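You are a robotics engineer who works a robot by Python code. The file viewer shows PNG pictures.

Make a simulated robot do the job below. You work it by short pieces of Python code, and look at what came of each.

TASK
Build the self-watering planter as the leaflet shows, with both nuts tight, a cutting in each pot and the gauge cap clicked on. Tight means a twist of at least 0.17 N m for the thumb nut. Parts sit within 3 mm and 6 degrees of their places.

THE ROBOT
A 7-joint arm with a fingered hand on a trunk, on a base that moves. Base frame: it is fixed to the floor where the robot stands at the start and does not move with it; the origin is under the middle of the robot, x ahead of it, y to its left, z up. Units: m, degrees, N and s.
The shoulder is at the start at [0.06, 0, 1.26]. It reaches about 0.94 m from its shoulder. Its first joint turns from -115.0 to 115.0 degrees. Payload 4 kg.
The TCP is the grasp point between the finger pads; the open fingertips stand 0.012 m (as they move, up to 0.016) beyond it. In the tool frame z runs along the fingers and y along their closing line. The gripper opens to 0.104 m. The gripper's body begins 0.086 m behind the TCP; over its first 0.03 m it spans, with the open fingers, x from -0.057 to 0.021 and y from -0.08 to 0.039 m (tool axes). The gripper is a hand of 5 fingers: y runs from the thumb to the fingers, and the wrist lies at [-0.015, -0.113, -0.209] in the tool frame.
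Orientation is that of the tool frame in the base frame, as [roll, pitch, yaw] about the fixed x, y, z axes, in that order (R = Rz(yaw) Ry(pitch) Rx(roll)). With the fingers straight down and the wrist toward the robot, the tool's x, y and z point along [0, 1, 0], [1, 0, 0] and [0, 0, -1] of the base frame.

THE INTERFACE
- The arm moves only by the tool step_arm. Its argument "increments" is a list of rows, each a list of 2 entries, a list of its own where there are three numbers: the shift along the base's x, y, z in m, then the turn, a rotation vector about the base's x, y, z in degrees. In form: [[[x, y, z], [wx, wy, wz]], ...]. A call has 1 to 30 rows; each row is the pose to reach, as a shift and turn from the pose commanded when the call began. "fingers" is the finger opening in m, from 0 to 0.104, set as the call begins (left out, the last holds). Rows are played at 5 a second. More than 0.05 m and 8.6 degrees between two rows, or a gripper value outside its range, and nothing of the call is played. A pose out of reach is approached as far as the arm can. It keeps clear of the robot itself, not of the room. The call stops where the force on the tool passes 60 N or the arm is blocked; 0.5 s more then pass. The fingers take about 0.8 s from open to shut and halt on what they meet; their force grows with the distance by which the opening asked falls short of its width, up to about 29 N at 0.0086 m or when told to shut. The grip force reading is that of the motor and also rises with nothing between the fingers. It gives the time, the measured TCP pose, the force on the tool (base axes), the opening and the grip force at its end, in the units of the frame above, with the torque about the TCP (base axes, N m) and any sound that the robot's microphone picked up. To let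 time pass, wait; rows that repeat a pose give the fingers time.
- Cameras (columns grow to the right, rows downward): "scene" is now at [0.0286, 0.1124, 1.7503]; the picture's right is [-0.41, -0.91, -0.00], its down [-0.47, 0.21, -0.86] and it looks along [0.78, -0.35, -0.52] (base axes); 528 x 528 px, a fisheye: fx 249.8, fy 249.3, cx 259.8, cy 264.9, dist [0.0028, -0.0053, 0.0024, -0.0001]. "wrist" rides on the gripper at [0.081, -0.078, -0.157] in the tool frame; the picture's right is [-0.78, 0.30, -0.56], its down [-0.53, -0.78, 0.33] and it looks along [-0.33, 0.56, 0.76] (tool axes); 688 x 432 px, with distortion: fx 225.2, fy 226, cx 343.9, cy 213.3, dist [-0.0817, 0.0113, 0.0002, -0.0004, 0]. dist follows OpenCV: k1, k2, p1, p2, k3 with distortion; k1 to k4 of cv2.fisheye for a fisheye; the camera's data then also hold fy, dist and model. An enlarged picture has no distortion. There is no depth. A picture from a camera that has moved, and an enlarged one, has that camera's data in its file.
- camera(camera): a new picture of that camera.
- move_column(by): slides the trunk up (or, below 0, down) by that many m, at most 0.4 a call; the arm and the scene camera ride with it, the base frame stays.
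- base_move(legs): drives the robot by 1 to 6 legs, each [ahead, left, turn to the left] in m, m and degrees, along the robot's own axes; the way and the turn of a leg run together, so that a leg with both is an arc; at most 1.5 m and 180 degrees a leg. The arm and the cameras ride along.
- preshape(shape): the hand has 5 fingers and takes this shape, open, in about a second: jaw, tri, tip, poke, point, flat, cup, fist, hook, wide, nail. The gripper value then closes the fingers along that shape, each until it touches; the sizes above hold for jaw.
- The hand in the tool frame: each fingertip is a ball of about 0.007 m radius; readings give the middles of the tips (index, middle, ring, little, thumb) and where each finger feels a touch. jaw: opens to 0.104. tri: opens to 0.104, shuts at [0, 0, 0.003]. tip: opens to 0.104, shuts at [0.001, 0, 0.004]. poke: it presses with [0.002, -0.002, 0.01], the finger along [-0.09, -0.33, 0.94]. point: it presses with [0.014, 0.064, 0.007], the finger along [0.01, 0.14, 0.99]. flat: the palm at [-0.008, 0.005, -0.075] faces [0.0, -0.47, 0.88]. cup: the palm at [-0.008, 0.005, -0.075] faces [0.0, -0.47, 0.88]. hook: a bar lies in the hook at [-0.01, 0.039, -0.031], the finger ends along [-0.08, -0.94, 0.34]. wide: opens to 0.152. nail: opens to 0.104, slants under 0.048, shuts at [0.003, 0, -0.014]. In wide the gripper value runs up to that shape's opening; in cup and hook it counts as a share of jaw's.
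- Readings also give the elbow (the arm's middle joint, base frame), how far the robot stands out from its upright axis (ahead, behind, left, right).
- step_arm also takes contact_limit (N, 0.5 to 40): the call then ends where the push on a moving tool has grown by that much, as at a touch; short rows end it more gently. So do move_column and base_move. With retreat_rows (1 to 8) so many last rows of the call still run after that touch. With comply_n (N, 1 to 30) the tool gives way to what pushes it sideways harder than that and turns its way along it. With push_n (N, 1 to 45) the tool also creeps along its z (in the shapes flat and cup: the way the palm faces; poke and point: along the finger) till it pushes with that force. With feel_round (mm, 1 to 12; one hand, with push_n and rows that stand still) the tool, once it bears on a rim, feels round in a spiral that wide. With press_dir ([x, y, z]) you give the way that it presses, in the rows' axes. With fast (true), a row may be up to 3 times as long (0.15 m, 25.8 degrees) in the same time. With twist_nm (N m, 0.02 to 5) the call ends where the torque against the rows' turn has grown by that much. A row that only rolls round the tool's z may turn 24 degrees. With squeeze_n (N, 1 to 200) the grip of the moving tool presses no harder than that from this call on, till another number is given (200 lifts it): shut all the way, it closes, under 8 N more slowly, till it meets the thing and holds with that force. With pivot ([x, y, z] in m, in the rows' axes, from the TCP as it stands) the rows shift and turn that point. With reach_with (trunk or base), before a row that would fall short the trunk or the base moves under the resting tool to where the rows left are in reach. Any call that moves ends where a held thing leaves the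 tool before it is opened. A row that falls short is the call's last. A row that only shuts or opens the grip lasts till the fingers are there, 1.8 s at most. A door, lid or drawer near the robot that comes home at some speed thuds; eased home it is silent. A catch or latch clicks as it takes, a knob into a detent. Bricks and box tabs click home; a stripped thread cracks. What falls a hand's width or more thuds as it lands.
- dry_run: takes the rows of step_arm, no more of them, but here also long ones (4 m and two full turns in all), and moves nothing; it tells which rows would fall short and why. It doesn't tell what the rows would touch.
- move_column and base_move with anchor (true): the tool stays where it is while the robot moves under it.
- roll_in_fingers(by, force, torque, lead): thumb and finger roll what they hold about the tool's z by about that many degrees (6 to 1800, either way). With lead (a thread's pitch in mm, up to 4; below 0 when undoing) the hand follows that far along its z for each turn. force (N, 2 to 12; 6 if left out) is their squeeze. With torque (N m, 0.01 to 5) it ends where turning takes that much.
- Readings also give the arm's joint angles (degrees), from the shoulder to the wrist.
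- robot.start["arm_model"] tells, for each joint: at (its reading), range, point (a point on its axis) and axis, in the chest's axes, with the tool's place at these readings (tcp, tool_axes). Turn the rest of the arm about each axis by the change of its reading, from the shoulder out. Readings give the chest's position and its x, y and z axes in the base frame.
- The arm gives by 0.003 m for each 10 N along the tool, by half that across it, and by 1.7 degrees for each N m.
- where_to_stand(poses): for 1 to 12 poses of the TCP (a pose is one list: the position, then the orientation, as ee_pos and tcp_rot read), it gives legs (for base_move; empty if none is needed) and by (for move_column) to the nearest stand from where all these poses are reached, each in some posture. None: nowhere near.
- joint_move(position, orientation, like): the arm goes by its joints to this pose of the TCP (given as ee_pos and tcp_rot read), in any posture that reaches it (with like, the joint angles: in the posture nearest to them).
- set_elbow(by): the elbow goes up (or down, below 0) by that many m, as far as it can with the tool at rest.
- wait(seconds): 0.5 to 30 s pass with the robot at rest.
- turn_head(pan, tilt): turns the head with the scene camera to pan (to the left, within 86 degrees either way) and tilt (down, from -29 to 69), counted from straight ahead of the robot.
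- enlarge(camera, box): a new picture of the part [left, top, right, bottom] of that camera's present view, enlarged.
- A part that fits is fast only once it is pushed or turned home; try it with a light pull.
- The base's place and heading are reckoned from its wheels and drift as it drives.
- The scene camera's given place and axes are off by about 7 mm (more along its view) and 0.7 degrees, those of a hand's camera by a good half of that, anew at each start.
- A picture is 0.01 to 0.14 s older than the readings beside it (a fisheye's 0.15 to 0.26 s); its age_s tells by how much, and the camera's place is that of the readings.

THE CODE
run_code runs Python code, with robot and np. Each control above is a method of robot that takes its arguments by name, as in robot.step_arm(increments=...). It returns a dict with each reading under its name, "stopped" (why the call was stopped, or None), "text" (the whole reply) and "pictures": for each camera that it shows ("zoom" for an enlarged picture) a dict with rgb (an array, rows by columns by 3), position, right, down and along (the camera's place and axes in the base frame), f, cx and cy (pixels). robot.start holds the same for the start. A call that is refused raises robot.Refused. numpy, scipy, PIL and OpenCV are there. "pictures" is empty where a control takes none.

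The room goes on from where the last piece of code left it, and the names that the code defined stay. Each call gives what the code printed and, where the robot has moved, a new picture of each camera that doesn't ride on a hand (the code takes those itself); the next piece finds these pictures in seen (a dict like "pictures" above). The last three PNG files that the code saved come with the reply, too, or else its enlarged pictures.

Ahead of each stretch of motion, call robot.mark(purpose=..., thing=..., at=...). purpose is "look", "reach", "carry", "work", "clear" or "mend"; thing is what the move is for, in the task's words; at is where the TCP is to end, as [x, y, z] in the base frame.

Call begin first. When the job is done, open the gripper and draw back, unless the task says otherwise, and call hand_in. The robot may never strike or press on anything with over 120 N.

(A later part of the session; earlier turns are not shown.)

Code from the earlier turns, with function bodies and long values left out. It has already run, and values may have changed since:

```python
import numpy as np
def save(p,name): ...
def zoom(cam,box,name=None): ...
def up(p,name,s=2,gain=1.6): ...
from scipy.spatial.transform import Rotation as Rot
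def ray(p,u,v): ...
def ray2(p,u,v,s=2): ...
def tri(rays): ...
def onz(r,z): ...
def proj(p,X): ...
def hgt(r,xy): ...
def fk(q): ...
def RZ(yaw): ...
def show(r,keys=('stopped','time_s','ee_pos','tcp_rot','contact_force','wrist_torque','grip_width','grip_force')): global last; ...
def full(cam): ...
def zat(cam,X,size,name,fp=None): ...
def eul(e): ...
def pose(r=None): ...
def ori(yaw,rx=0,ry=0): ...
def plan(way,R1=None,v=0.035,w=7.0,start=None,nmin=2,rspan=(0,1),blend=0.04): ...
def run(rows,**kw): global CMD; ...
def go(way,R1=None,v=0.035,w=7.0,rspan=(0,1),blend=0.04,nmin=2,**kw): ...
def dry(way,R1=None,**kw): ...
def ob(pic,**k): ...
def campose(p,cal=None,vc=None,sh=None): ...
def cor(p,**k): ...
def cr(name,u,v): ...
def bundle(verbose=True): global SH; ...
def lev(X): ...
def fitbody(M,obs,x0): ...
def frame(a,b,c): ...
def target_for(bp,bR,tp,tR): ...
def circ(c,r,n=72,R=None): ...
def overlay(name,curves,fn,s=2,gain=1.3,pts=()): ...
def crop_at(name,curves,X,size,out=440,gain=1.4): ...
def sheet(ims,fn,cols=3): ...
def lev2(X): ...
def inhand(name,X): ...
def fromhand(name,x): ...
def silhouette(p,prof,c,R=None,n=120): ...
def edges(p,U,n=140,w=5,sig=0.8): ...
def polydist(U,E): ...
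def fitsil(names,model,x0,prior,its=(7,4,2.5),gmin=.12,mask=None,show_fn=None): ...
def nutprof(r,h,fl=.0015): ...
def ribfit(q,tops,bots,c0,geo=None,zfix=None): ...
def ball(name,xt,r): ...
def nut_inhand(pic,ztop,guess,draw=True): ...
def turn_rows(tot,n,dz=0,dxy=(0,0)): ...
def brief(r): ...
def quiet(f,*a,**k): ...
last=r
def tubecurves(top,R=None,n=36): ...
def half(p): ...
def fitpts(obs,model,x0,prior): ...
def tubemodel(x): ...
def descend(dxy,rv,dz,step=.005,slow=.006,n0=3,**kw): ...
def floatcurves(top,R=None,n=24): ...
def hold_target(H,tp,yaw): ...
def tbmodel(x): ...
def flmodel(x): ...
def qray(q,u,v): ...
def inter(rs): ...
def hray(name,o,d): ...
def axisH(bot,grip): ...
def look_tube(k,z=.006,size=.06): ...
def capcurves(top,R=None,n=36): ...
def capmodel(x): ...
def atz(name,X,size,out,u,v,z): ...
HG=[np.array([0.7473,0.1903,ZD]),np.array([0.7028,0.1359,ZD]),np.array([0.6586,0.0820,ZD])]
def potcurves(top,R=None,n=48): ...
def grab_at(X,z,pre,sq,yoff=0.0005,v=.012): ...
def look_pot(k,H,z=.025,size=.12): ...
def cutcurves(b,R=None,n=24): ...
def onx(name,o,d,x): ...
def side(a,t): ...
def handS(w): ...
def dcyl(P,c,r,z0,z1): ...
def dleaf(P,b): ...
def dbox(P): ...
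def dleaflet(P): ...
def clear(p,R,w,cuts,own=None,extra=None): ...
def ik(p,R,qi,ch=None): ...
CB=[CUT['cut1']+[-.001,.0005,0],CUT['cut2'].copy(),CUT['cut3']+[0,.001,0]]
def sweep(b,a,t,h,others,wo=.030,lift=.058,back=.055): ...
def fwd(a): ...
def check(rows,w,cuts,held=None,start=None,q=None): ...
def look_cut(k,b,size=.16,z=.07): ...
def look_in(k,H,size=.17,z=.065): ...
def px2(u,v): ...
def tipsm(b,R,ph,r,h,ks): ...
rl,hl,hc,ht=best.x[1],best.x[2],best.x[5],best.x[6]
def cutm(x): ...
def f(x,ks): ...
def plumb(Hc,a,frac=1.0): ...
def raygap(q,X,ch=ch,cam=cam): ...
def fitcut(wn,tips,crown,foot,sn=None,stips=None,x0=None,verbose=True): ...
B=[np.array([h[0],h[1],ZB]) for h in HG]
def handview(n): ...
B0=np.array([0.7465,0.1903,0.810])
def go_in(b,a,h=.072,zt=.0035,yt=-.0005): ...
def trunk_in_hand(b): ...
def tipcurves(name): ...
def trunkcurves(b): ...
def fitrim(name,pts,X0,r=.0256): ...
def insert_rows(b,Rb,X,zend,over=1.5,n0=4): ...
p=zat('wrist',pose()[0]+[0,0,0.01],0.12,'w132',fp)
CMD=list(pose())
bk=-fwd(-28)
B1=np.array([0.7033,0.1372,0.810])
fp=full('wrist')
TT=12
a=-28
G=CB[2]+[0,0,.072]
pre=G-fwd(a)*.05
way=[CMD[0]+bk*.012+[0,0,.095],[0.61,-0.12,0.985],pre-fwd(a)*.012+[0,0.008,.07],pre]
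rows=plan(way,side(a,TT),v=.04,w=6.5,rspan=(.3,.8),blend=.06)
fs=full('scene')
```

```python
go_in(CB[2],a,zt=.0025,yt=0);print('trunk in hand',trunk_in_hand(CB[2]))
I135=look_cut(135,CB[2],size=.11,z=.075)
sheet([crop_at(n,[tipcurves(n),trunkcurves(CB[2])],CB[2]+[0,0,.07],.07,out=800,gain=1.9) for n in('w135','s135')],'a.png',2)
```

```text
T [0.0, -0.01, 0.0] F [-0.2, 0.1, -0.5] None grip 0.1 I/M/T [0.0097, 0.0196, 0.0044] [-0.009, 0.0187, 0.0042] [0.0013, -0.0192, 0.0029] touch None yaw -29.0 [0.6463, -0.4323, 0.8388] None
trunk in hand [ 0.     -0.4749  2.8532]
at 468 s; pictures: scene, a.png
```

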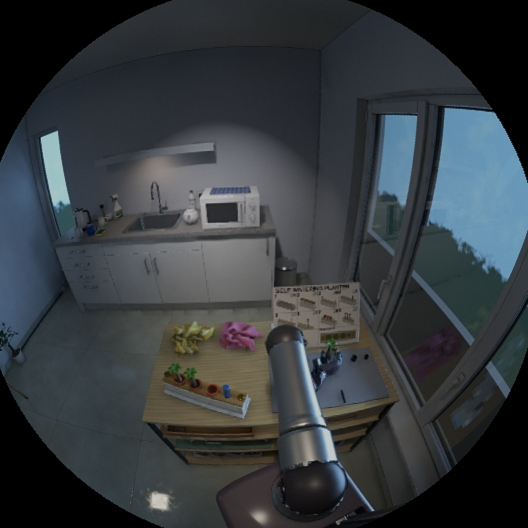

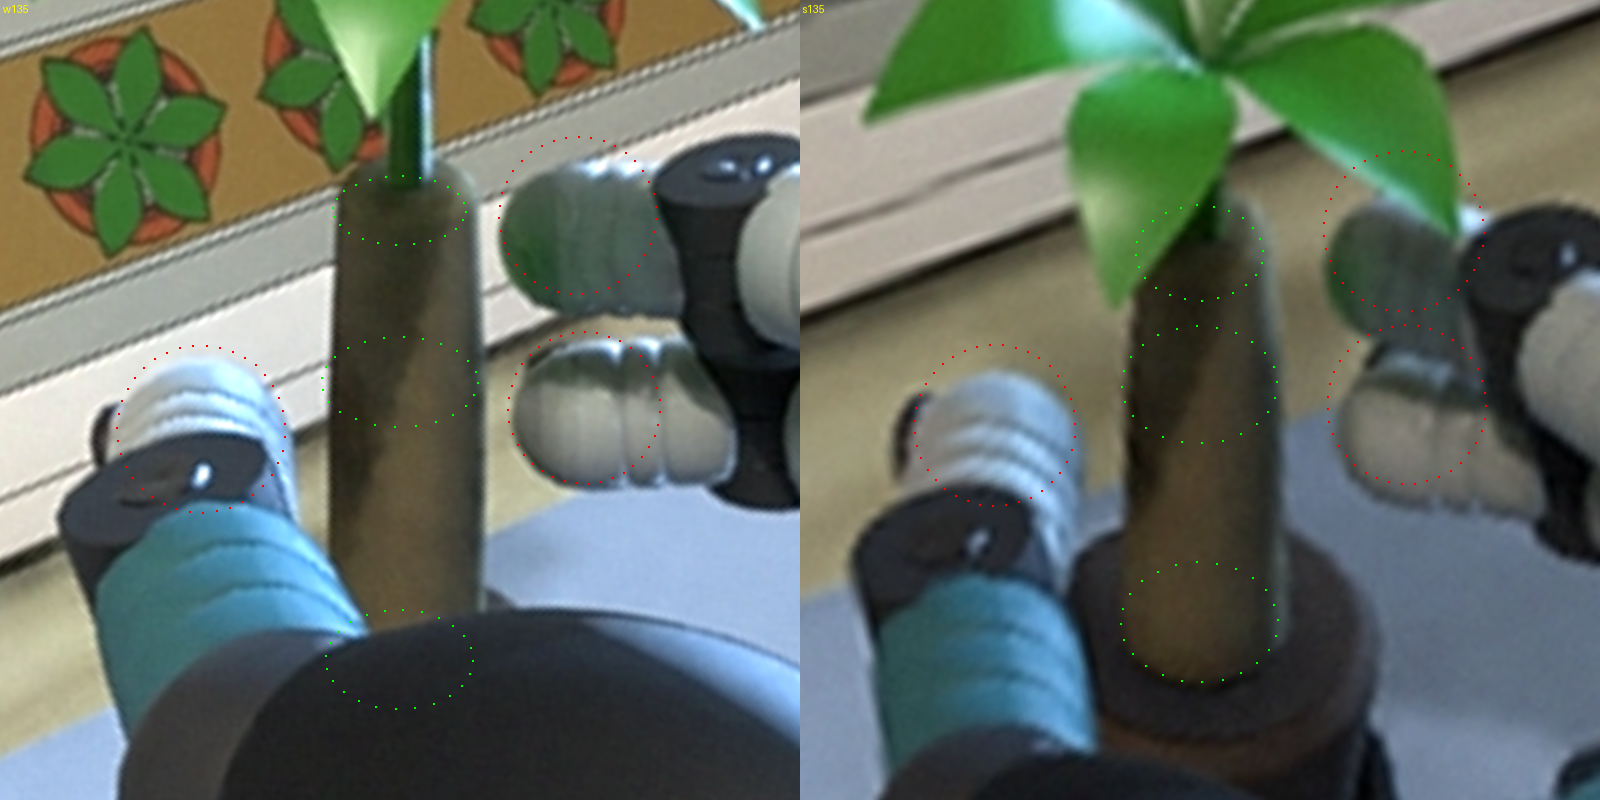

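```python
d=[float(x) for x in fwd(a)*.001]
quiet(run,[[d,[0,0,0]]]*7,fingers=0.0,squeeze_n=4);print(last['grip_width'])
I136=look_cut(136,CB[2],size=.11,z=.075)
sheet([crop_at(n,[tipcurves(n),trunkcurves(CB[2])],CB[2]+[0,0,.07],.08,out=800,gain=1.9) for n in('w136','s136')],'a.png',2)
```

```text
T [0.03, 0.01, 0.01] F [-0.2, 0.2, 0.9] [-0.07, 0.0, 0.47] grip 3.6 I/M/T [0.0091, 0.0087, 0.0046] [-0.0081, 0.0107, 0.0037] [-0.0003, -0.0132, 0.0034] touch [[0.0079, 0.0052, 0.0011], [-0.0076, 0.0062, 0.0033], None, None, [0.0005, -0.0074, 0.0016]] yaw -29.0 [0.6467, -0.4318, 0.8394] None
0.0082
at 470 s; pictures: scene, a.png
```

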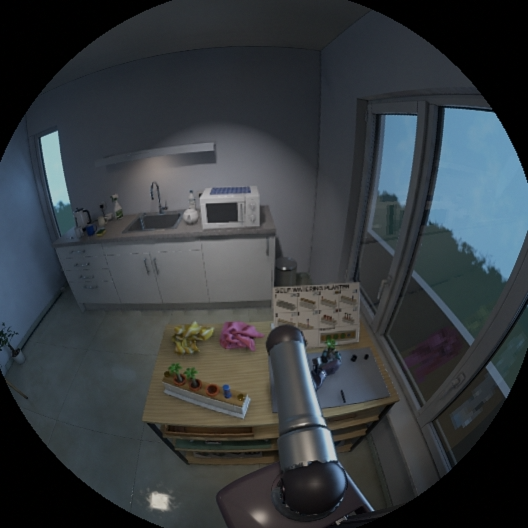

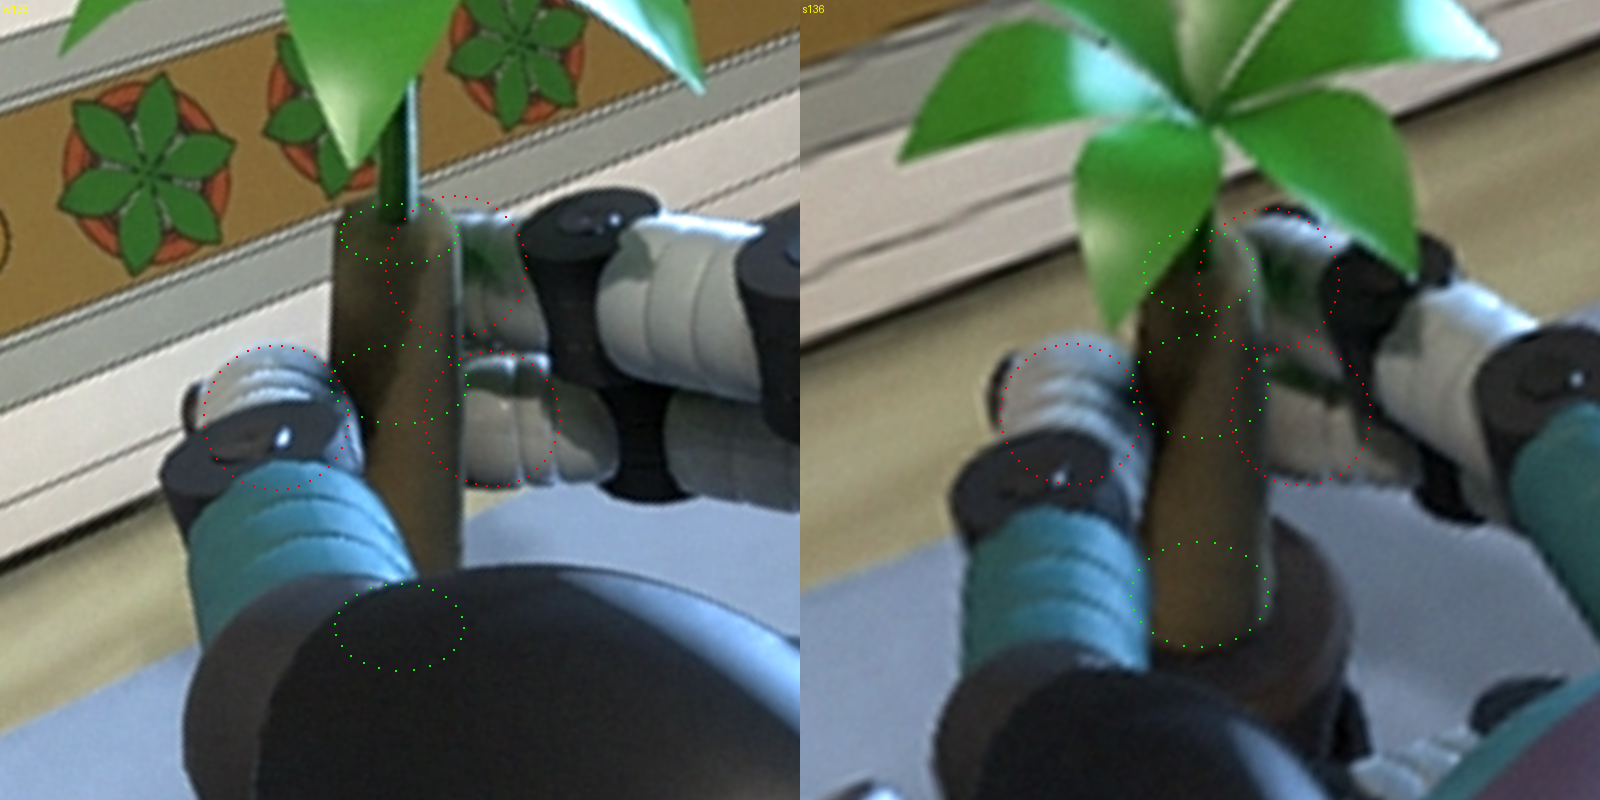

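```python
held=pose()[1].inv().apply(CB[2]-pose()[0])
robot.mark(purpose='carry',thing='cutting',at=[float(HG[2][0]),float(HG[2][1]),0.882])
quiet(run,[[[0,0,z],[0,0,0]] for z in(.0015,.006,.014,.025,.035,.04)]);print(last['grip_width'])
I137=look_cut(137,CB[2]+[0,0,.04],size=.11,z=.075)
sheet([crop_at(n,[tipcurves(n),trunkcurves(fromhand(n,held))],fromhand(n,held)+[0,0,.07],.13,out=800,gain=1.9) for n in('w137','s137')],'a.png',2)
```

```text
T [-0.01, 0.0, 0.01] F [-0.2, -0.7, 0.1] None grip 4.0 I/M/T [0.0091, 0.0087, 0.0046] [-0.0081, 0.0107, 0.0037] [-0.0003, -0.0132, 0.0034] touch [[0.0081, 0.0045, 0.0022], [-0.0076, 0.0067, 0.0033], None, None, [0.0, -0.0076, 0.0021]] yaw -29.0 [0.6479, -0.4324, 0.879] None
0.0082
at 471 s; pictures: scene, a.png
```

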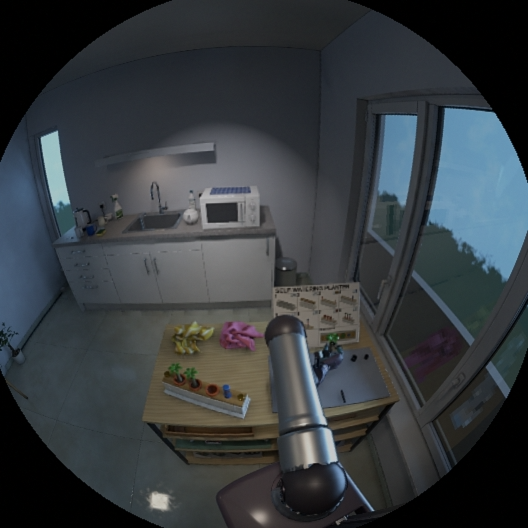

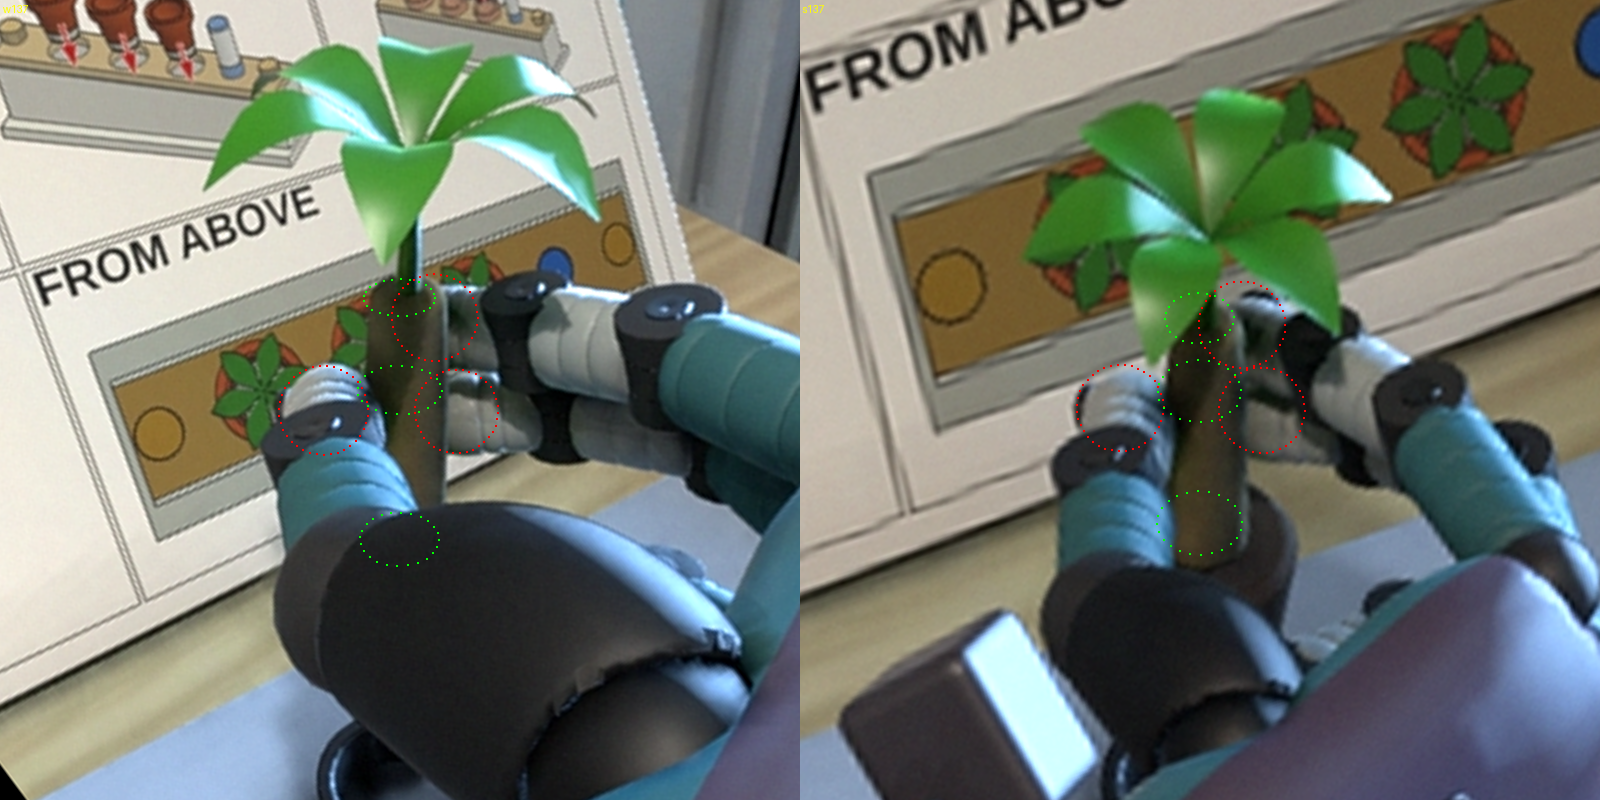

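```python
ap=-34;Rp=side(ap,16);Ph=np.array([HG[2][0],HG[2][1],0.955])-fwd(ap)*.002
P0=CMD[0].copy()
rows=plan([P0+[0,0.01,.125],[Ph[0]+.002,Ph[1]-.008,1.008],Ph],Rp,v=.036,rspan=(.2,.9),blend=.06)
check(rows,.006,[B0,B1],held);t=robot.dry_run(increments=rows)['text'];print(t);assert t.startswith('every')
quiet(run,rows);print(last['joint angles'],last['tcp_rot'],(CMD[0]-pose()[0])*1000,last['grip_width'],last.get('heard'))
I138=look_in(138,HG[2],size=.2,z=.07)
p=zat('wrist',pose()[0]+[0,0,0.01],0.12,'w138b');up(p,'b.png',2,1.8)
```

```text
23 rows [(25.6, 'leaf1', 'arm', 21), (25.9, 'pot3', 'arm', 22), (29.6, 'gauge', 'arm', 20), (38.2, 'trough', 'arm', 22), (39.3, 'table', 'arm', 0), (45.2, 'pot2', 'arm', 22)]
[[ 19.  83. -19.  88.  44. -60.  89.]
 [ 16.  68. -20.  99.  43. -57.  88.]
 [  2.  59. -14. 111.  60. -64.  79.]
 [-10.  57.  -4. 111.  81. -73.  70.]
 [-21.  59.   6. 101.  97. -85.  61.]
 [-29.  68.  11.  87. 105. -94.  58.]
 [-30.  71.  11.  85. 105. -93.  59.]]
every row is in reach
fingertips at the last pose, as now bent (base frame): [[0.657, 0.072, 0.962], [0.652, 0.073, 0.946], [0.605, 0.125, 0.948], [0.598, 0.131, 0.939], [0.666, 0.092, 0.954]]
T [-0.02, -0.03, 0.01] F [0.1, 0.3, -0.4] None grip 3.5 I/M/T [0.0092, 0.0026, 0.0039] [-0.0096, 0.0034, 0.0039] [0.0001, -0.0053, 0.003] touch None yaw -34.1 [0.6571, 0.0821, 0.9565] None
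[-30.3, 70.0, 9.7, 85.5, 105.6, -92.6, 58.9] [-179.9, -73.9, -34.1] [-0.1581  1.0184 -1.5   ] 0.0 None
at 477 s; pictures: scene, a.png, b.png
```

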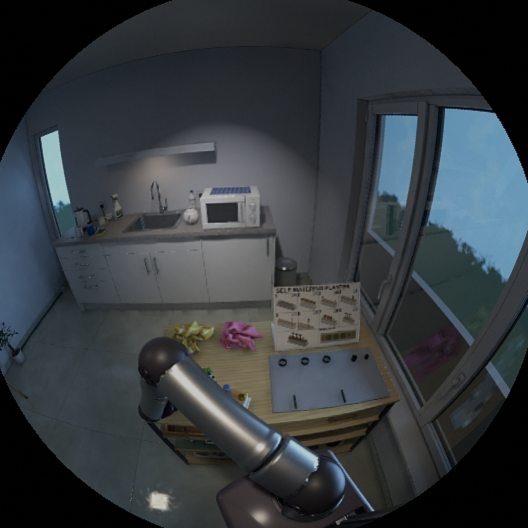

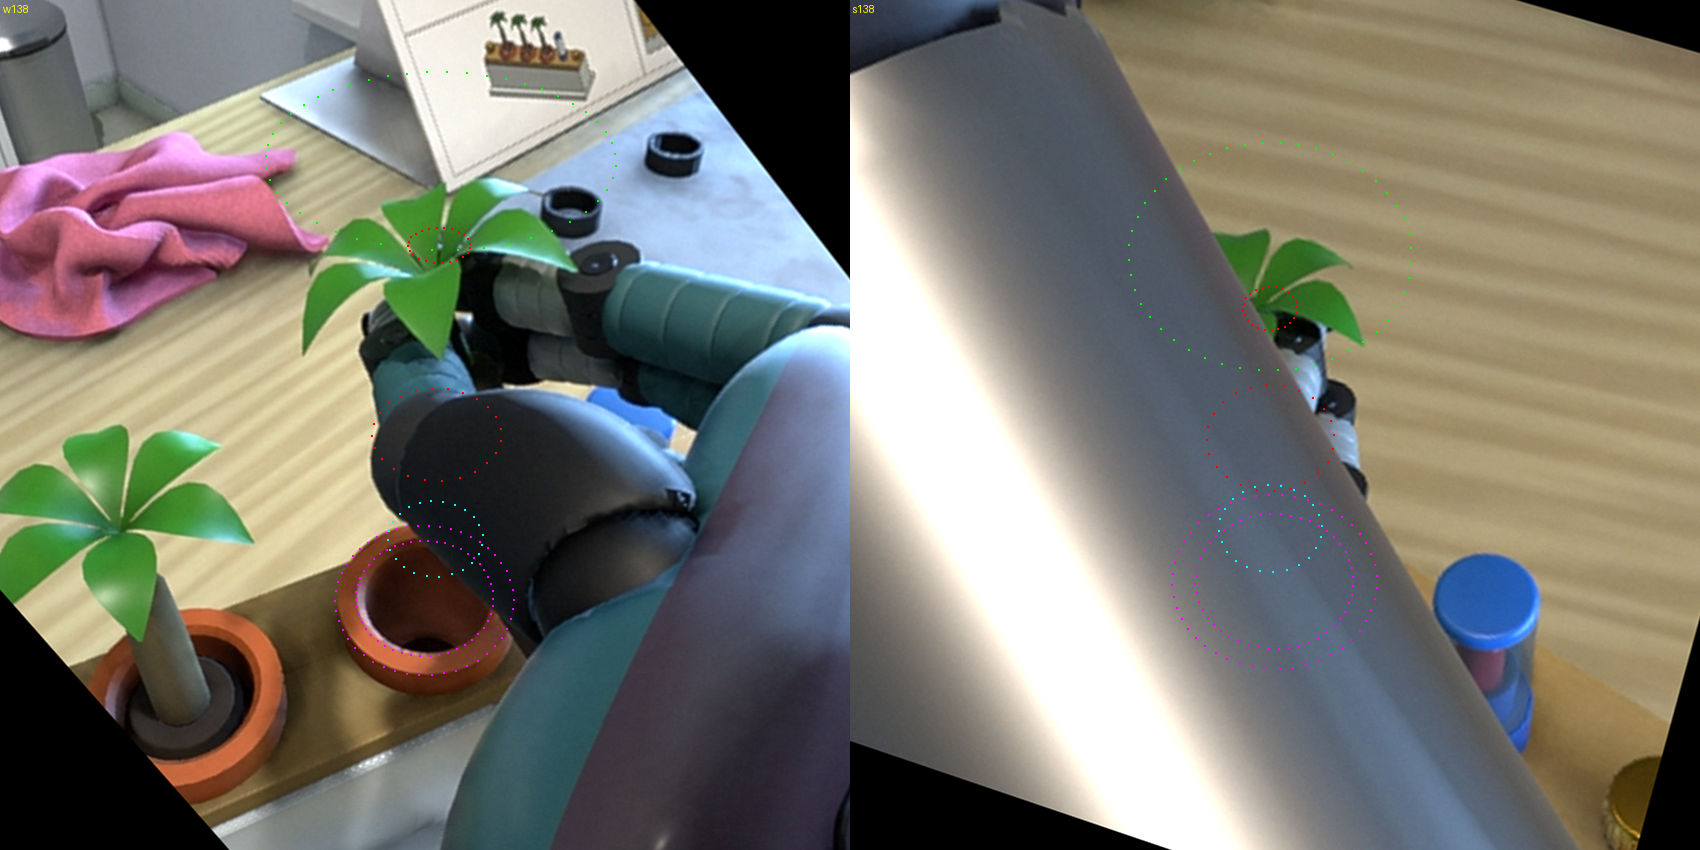

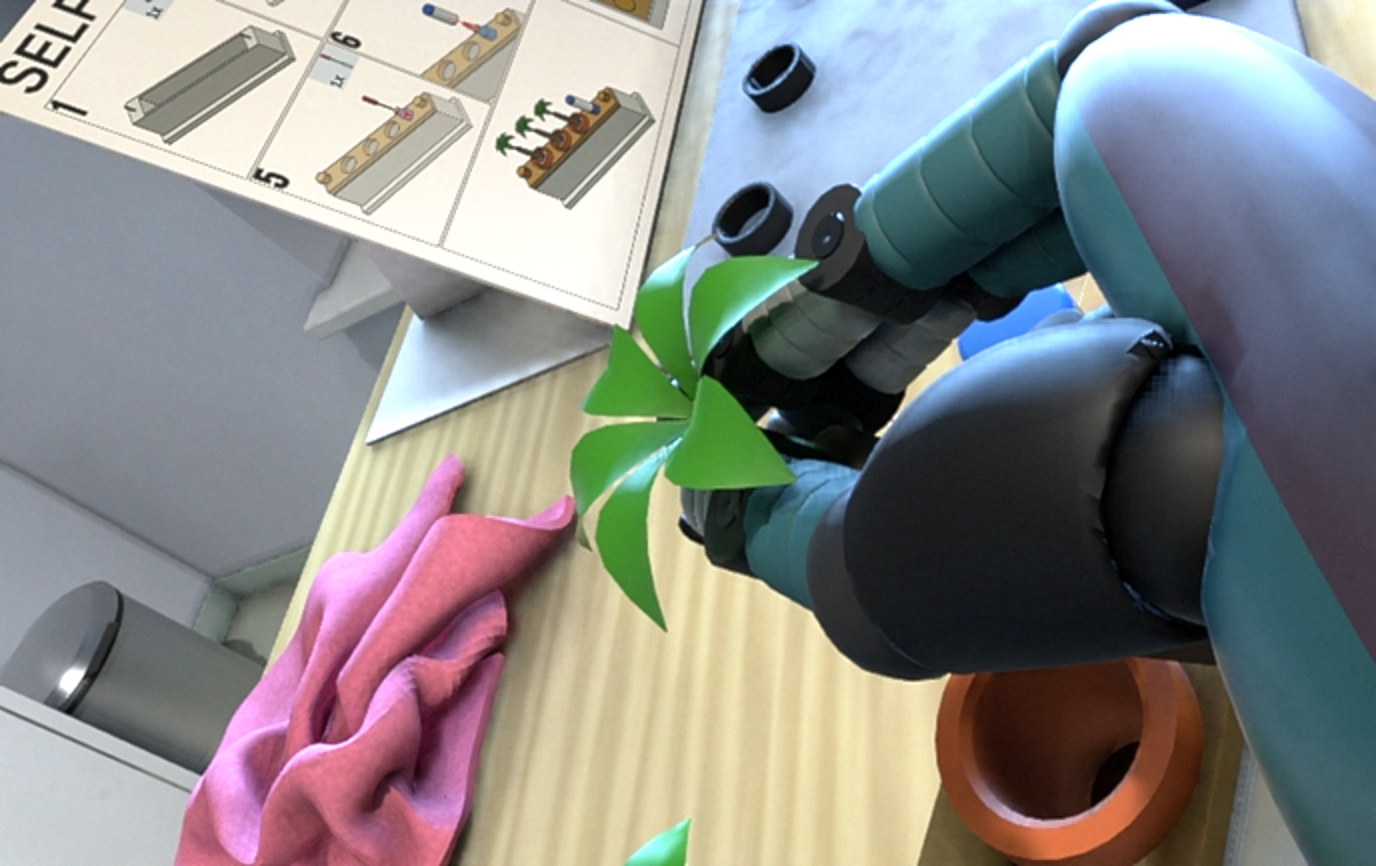

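```python
bc,Rc=fitcut('w138b',[(592,553),(666,631),(796,480),(819,262),(717,232)],(688,420),None,x0=[.63,.085,.865])
Hc=(inhand('w138b',bc),pose()[1].inv()*Rc)
rim=circ(bc,.0115,36,Rc);print('lowest',rim[rim[:,2].argmin()],'to gauge',np.linalg.norm(bc[:2]-[.6207,.0337]))
sheet([crop_at('w138',cutcurves(bc,Rc)+[circ(bc,.0115,24,Rc)],np.r_[HG[2][:2],.92],.2,out=850,gain=1.9)],'a.png',1)
o,d=qray(I138[0].q,426,595);Xp=o+d*(.8535-o[2])/d[2];print('pot',Xp)
TT=16;qn=np.array(last['joint angles'])
# real leaves of the neighbour
b1f,R1f=fitcut('w132',[(414,410),(570,480),(789,336),(800,160)],(613,296),(682,385),x0=B1)
for a_ in(-40,-34,-28):
    for fr in(1,.85):
        R=plumb(Hc,a_,fr);out={}
        for zb in np.linspace(.866,.808,7):
            p=np.array([Xp[0],Xp[1],zb])-R.apply(Hc[0])
            for dd,k,n in clear(p,R,.002,[B0,B1]):
                if dd<out.get(k,(99,))[0]: out[k]=(dd,k,n)
        q,e=ik(p,R,qn);print(a_,fr,np.round(p,3),sorted(out.values())[:4],'open',clear(p+R.apply([0,.005,0]),R,.028,[B0,B1])[:3],np.round(q),round(e,1))
```

```text
base [0.6913 0.0936 1.0802] sd [1.2 1.4 0.8] tilt [-21.5205 198.2465] in hand [124.9193 -28.7272 -13.2063] crown [ 15.9255  -4.7323 -11.2381]
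[-0.7 -0.6  0.6  0.8  0.2 -0.2 -1.6 -0.   1.8  0.4 -1.  -1.5  0.   0. ]
lowest [0.7022 0.094  1.0764] to gauge 0.09260333979978354
pot [0.6581 0.082  0.8535]
base [0.7052 0.1382 0.8096] sd [1.3 1.9 0.6] tilt [-0.5855 -2.4394] in hand [-62.5301  -3.4358  35.2272] crown [ 33.5814   0.968  -21.3633]
[-0.3 -0.1  0.4 -0.1 -0.3  0.3 -0.1 -0.2  0.6 -0.2  0.7  1.2  0.   0. ]
-40 1 [0.584 0.074 0.703] [(-80.2, 'table', 'little'), (1.8, 'trough', 'index'), (68.5, 'gauge', 'index'), (76.0, 'pot3', 'thumb')] open [(-79.1, 'table', 'little'), (1.5, 'trough', 'index'), (94.8, 'pot2', 'cam')] [-31. 106.  13.  56. 110. -92.  48.] 0.0
-40 0.85 [0.589 0.074 0.699] [(-87.4, 'table', 'little'), (-2.1, 'trough', 'index'), (69.8, 'gauge', 'index'), (76.1, 'pot3', 'thumb')] open [(-86.5, 'table', 'little'), (-2.3, 'trough', 'index'), (96.1, 'pot2', 'cam')] [-32. 108.  13.  53. 110. -92.  50.] 0.0
-34 1 [0.585 0.066 0.703] [(-80.2, 'table', 'little'), (-4.7, 'trough', 'index'), (64.4, 'gauge', 'index'), (72.6, 'nutR', 'index')] open [(-79.1, 'table', 'little'), (-6.9, 'trough', 'index'), (101.0, 'pot3', 'cam')] [-32. 105.  11.  62. 106. -88.  51.] 0.0
-34 0.85 [0.591 0.067 0.699] [(-87.4, 'table', 'little'), (-8.3, 'trough', 'index'), (65.8, 'gauge', 'index'), (74.8, 'nutR', 'index')] open [(-86.5, 'table', 'little'), (-10.3, 'trough', 'index'), (101.9, 'pot3', 'cam')] [-32. 106.  11.  60. 106. -88.  53.] 0.0
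-28 1 [0.587 0.058 0.703] [(-80.2, 'table', 'little'), (-11.7, 'trough', 'index'), (60.3, 'gauge', 'index'), (64.3, 'nutR', 'index')] open [(-79.1, 'table', 'little'), (-15.6, 'trough', 'index'), (101.0, 'pot3', 'cam')] [-32. 103.   9.  68. 102. -85.  54.] 0.0
-28 0.85 [0.593 0.06  0.699] [(-87.4, 'table', 'little'), (-14.8, 'trough', 'index'), (62.0, 'gauge', 'index'), (67.1, 'nutR', 'index')] open [(-86.5, 'table', 'little'), (-18.6, 'trough', 'index'), (101.9, 'pot3', 'cam')] [-33. 105.   9.  66. 101. -85.  56.] 0.0
at 477 s; pictures: a.png
```

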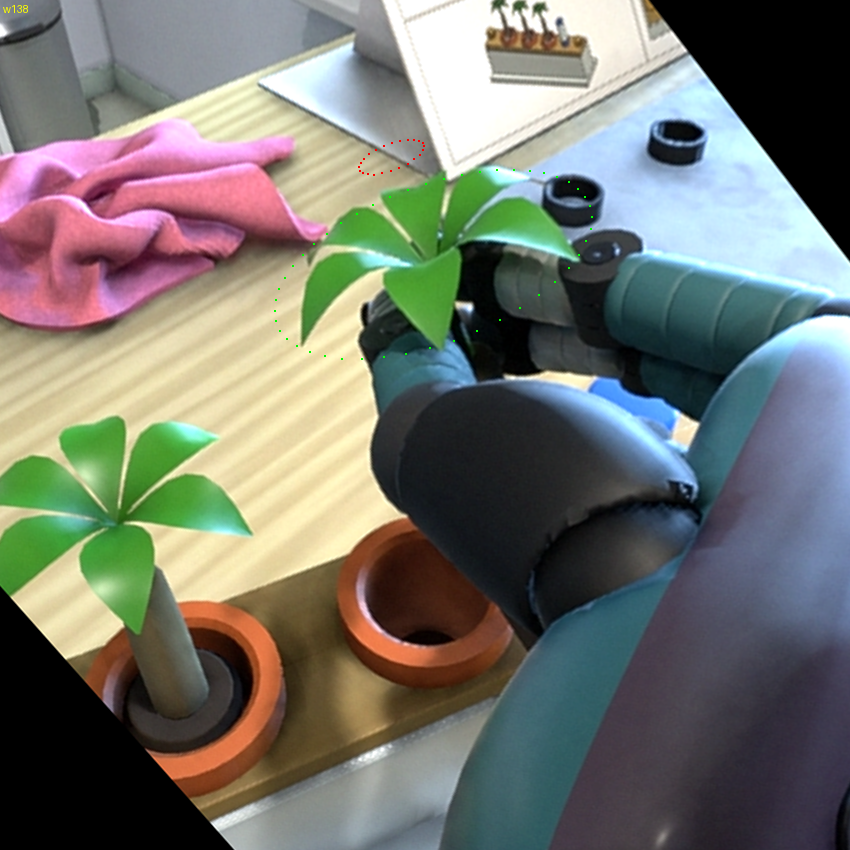

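```python
bc,Rc=fitcut('w138b',[(592,553),(666,631),(796,480),(819,262),(717,232)],(688,420),(835,455),x0=[.63,.085,.865])
Hc=(inhand('w138b',bc),pose()[1].inv()*Rc)
rim=circ(bc,.0115,36,Rc);print('lowest',rim[rim[:,2].argmin()],'to gauge',np.linalg.norm(bc[:2]-[.6207,.0337]))
cv=cutcurves(bc,Rc)+[circ(bc,.0115,24,Rc),circ(bc+Rc.apply([0,0,ht]),.0055,24,Rc)]
sheet([crop_at('w138',cv,np.r_[HG[2][:2],.92],.2,out=850,gain=1.9),crop_at('w138b',cv,pose()[0]+[0,0,0],.06,out=850,gain=4)],'a.png',2)
for a_ in(-40,-34,-28):
    for fr in(1,.85):
        R=plumb(Hc,a_,fr);out={}
        for zb in np.linspace(.866,.808,7):
            p=np.array([Xp[0],Xp[1],zb])-R.apply(Hc[0])
            for dd,k,n in clear(p,R,.002,[B0,B1]):
                if dd<out.get(k,(99,))[0]: out[k]=(dd,k,n)
        q,e=ik(p,R,qn);print(a_,fr,np.round(p,3),sorted(out.values())[:4],'open',clear(p+R.apply([0,.005,0]),R,.028,[B0,B1])[:3],np.round(q),round(e,1))
```

```text
base [0.616  0.0845 0.8652] sd [1.2 1.8 0.8] tilt [-2.4552 19.3732] in hand [-97.5042  21.0285  -8.7091] crown [ 11.3409  -3.6123 -10.9175]
[-0.9 -0.8  0.7  0.7  0.1 -0.2 -2.2 -0.1  0.9  0.1  3.5  0.1 -0.3  1.3  0.   0. ]
lowest [0.6267 0.0864 0.8614] to gauge 0.05102109096202961
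-40 1 [0.666 0.075 0.908] [(6.5, 'leaf1', 'thumb'), (8.8, 'trough', 'little'), (10.5, 'pot3', 'little'), (21.3, 'gauge', 'index')] open [(3.0, 'leaf1', 'thumb'), (6.6, 'gauge', 'index'), (7.8, 'trough', 'little')] [-32.  83.   6.  73. 107. -94.  78.] 0.0
-40 0.85 [0.671 0.075 0.907] [(1.3, 'leaf1', 'thumb'), (9.1, 'pot3', 'little'), (10.0, 'trough', 'little'), (22.9, 'gauge', 'index')] open [(-2.0, 'leaf1', 'thumb'), (8.9, 'gauge', 'index'), (9.1, 'trough', 'little')] [-31.  83.   6.  72. 107. -94.  74.] 0.0
-34 1 [0.667 0.075 0.908] [(7.9, 'trough', 'little'), (10.5, 'pot3', 'little'), (10.8, 'leaf1', 'thumb'), (18.3, 'gauge', 'index')] open [(4.5, 'gauge', 'index'), (6.4, 'leaf1', 'thumb'), (6.7, 'trough', 'little')] [-33.  81.   5.  78. 102. -91.  80.] 0.0
-34 0.85 [0.672 0.076 0.907] [(5.6, 'leaf1', 'thumb'), (9.1, 'pot3', 'little'), (9.4, 'trough', 'little'), (20.3, 'gauge', 'index')] open [(1.3, 'leaf1', 'thumb'), (7.0, 'gauge', 'index'), (8.3, 'trough', 'little')] [-32.  81.   6.  77. 102. -91.  77.] 0.0
-28 1 [0.667 0.076 0.908] [(7.1, 'trough', 'little'), (10.5, 'pot3', 'little'), (14.3, 'leaf1', 'thumb'), (15.2, 'gauge', 'index')] open [(2.0, 'gauge', 'index'), (5.7, 'trough', 'little'), (8.6, 'leaf1', 'thumb')] [-33.  80.   5.  83.  97. -88.  83.] 0.0
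-28 0.85 [0.672 0.078 0.907] [(8.8, 'trough', 'little'), (9.1, 'leaf1', 'thumb'), (9.1, 'pot3', 'little'), (18.0, 'gauge', 'index')] open [(4.0, 'leaf1', 'thumb'), (4.7, 'gauge', 'index'), (7.7, 'trough', 'little')] [-33.  80.   5.  83.  97. -88.  79.] 0.0
at 477 s; pictures: a.png
```

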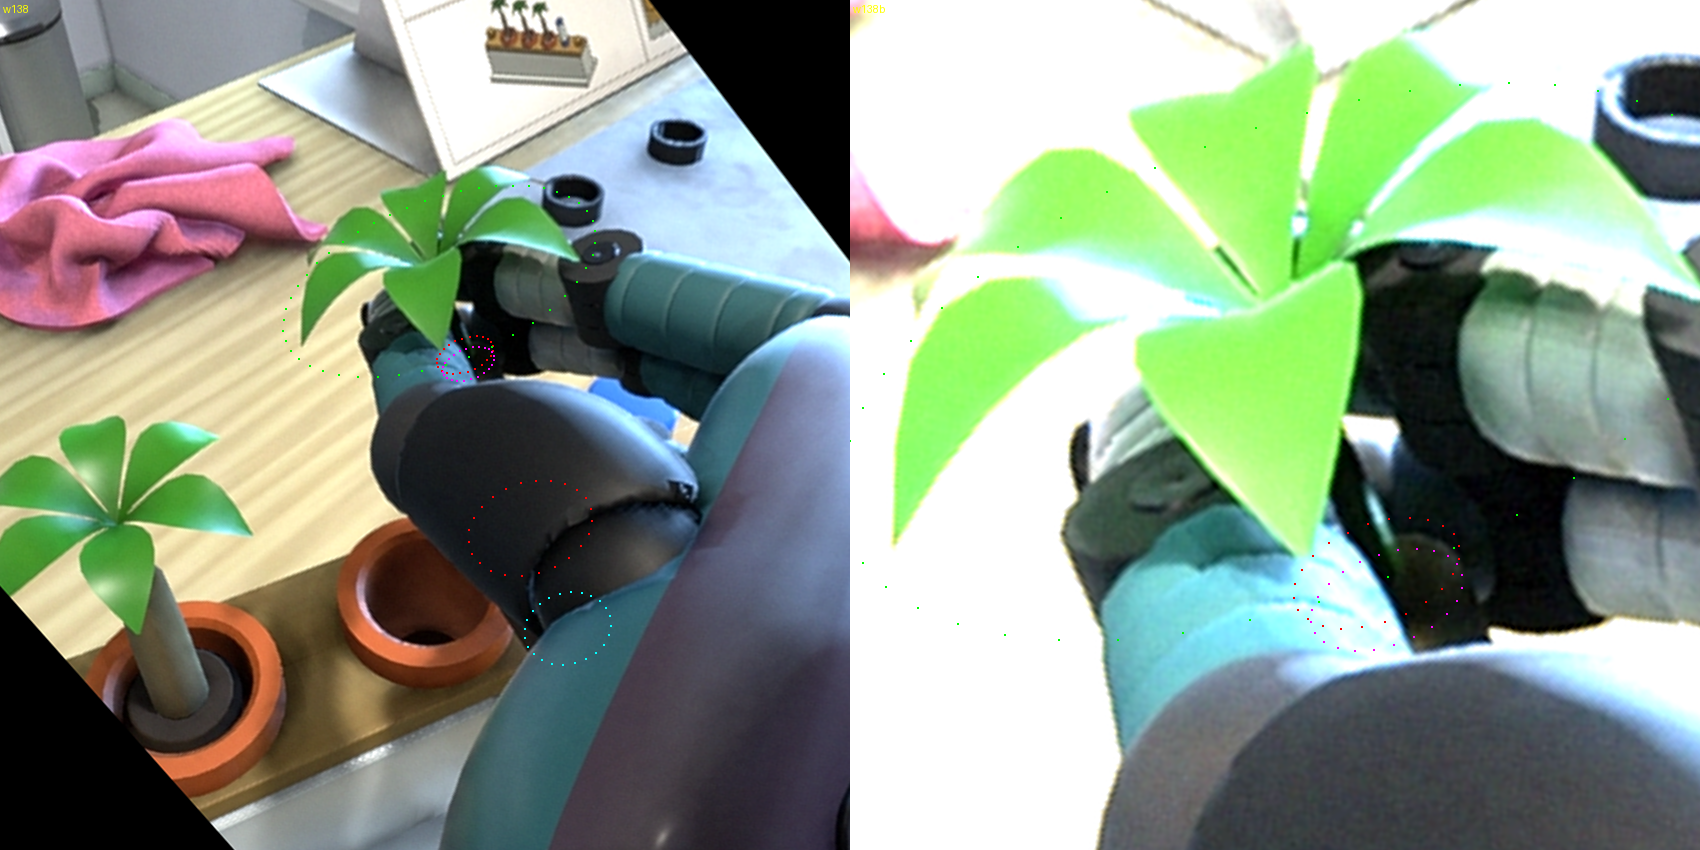

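```python
R1=plumb(Hc,-34,1.05);b1=np.array([Xp[0]+.002,Xp[1],.868])
p0,R0=pose();rv=(R1*R0.inv()).as_rotvec(degrees=True)
rows=[];n=12
for k in range(1,n+1):
    s=k/n;fz=(1-np.cos(np.pi*min(1,s/.45)))/2;fx=(1-np.cos(np.pi*s))/2
    b=bc+(b1-bc)*[fx,fx,fz]+[0,0,.003*np.sin(np.pi*s)];R=Rot.from_rotvec(rv*fx,degrees=True)*R0
    rows.append([[float(x) for x in b-R.apply(Hc[0])-p0],[float(x) for x in rv*fx]])
check(rows,.002,[B0,B1]);t=robot.dry_run(increments=rows)['text'];print(t);assert t.startswith('every')
robot.mark(purpose='mend',thing='cutting',at=[float(x) for x in p0+rows[-1][0]])
quiet(run,rows);print(last['joint angles'],last['tcp_rot'],last['elbow'],last.get('heard'))
fp=full('wrist');fs=full('scene')
p=zat('wrist',pose()[0]+[0,0,-0.012],0.11,'w139',fp);up(p,'b.png',2,2.2)
zat('wrist',np.r_[HG[2][:2],.9],0.2,'w139b',fp)
p=zat('scene',[0.65,0.07,0.90],0.2,'s139',fs);up(p,'c.png',2,2.0)
```

```text
12 rows [(33.2, 'leaf1', 'thumb', 0), (34.3, 'gauge', 'ring', 11), (54.0, 'trunk1', 'thumb', 0), (55.0, 'pot3', 'little', 11), (64.3, 'trough', 'little', 11), (83.2, 'pot2', 'little', 11)]
[[-30.  70.  10.  85. 106. -93.  59.]
 [-31.  70.   9.  86. 105. -93.  62.]
 [-31.  70.   8.  86. 104. -92.  66.]
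 [-32.  71.   7.  86. 104. -92.  72.]
 [-32.  72.   6.  85. 103. -92.  76.]
 [-32.  72.   6.  85. 103. -92.  79.]
 [-32.  73.   6.  85. 103. -92.  79.]]
every row is in reach
fingertips at the last pose, as now bent (base frame): [[0.667, 0.07, 0.974], [0.669, 0.073, 0.956], [0.622, 0.118, 0.943], [0.618, 0.124, 0.933], [0.672, 0.08, 0.967]]
T [-0.01, 0.0, 0.0] F [0.1, -0.5, -1.0] None grip 3.1 I/M/T [0.0092, 0.0026, 0.0039] [-0.0096, 0.0034, 0.0039] [0.0001, -0.0053, 0.003] touch None yaw -119.7 [0.6657, 0.0774, 0.9659] None
[-32.4, 72.3, 5.9, 84.4, 102.6, -92.1, 79.0] [-92.4, -76.6, -119.7] [0.4497, 0.1807, 1.2998] None
at 480 s; pictures: scene, b.png, c.png
```

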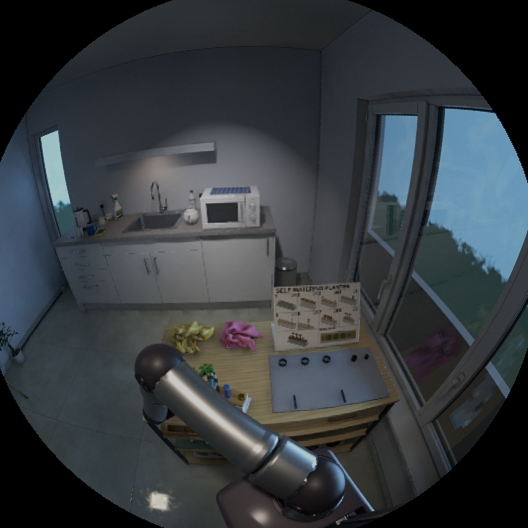

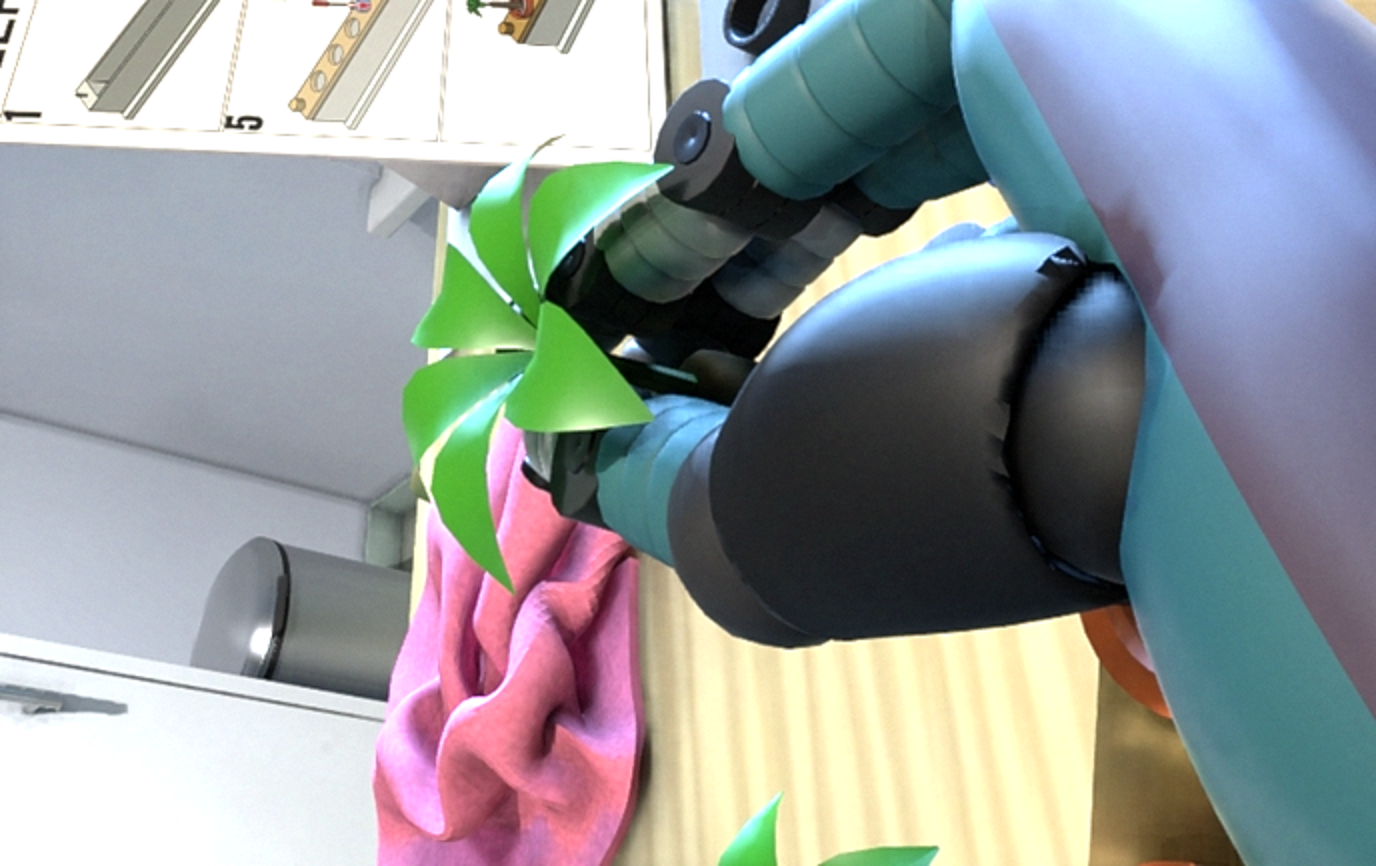

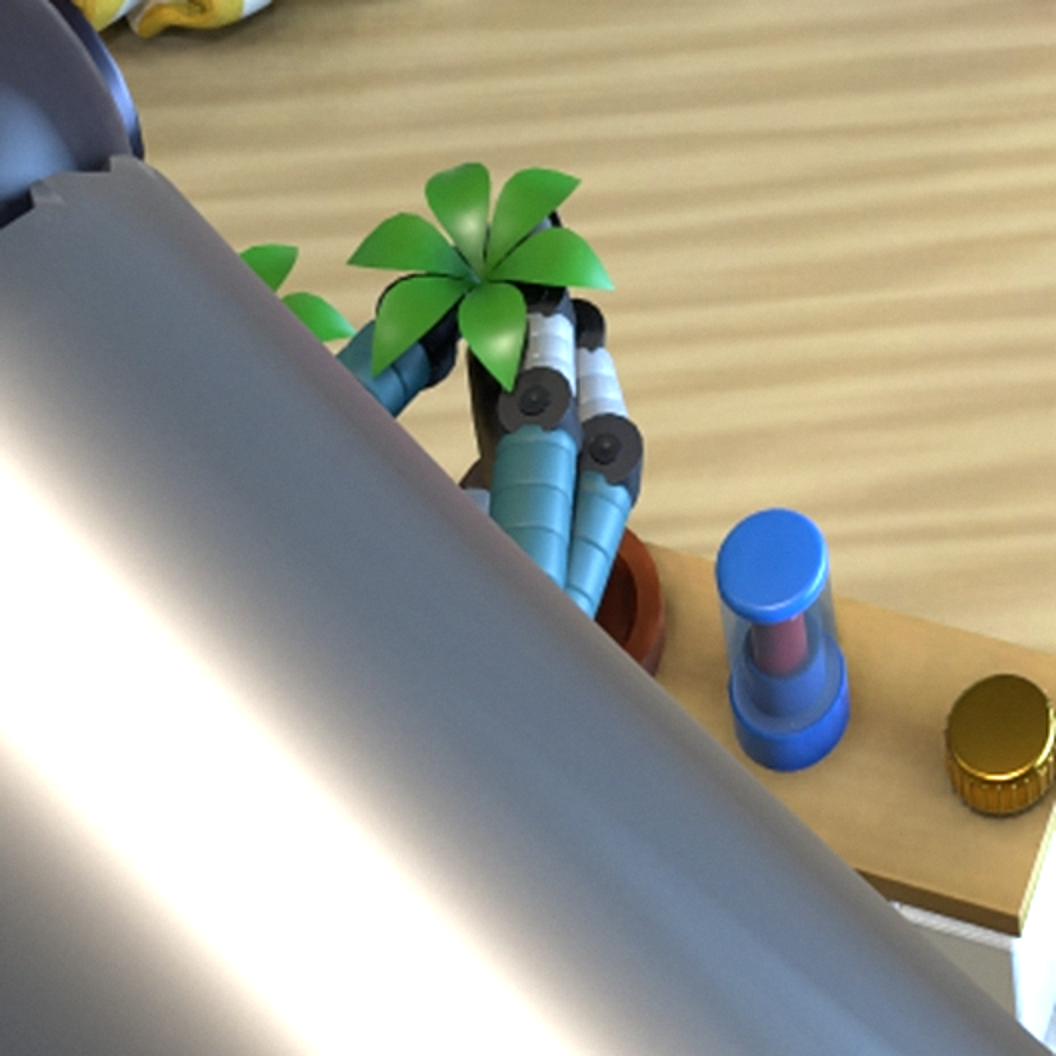

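```python
b6,R6=fitcut('w139',[(432,504),(514,593),(654,421),(675,166),(566,136)],(532,348),(697,390),'s139',[(346,263),(373,377),(511,391),(615,289),(582,182)],x0=b1)
cv=cutcurves(b6,R6)+[circ(b6,.0115,24,R6),circ(np.r_[Xp[:2],.8535],.0256,48)]
sheet([crop_at(n,cv,np.r_[HG[2][:2],.91],.18,out=800,gain=1.9) for n in('w139b','s139')],'a.png',2)
dxy=Xp[:2]-b6[:2];print(dxy*1000)
```

```text
base [0.6556 0.0829 0.8673] sd [1.1 1.4 0.5] tilt [0.4286 1.3655] in hand [-95.8316  23.559  -10.5476] crown [12.5797 -2.9683 -8.9328]
[-0.6 -0.9  0.4  0.8 -0.3 -1.  -1.5  1.   0.7 -0.5  4.6  0.6  1.3  0.9  1.   0.2  0.7  0.3 -0.1  0.2 -0.8  0.2 -0.8 -0.9  0.2 -1.1]
[ 2.5821 -0.9301]
at 480 s; pictures: a.png
```

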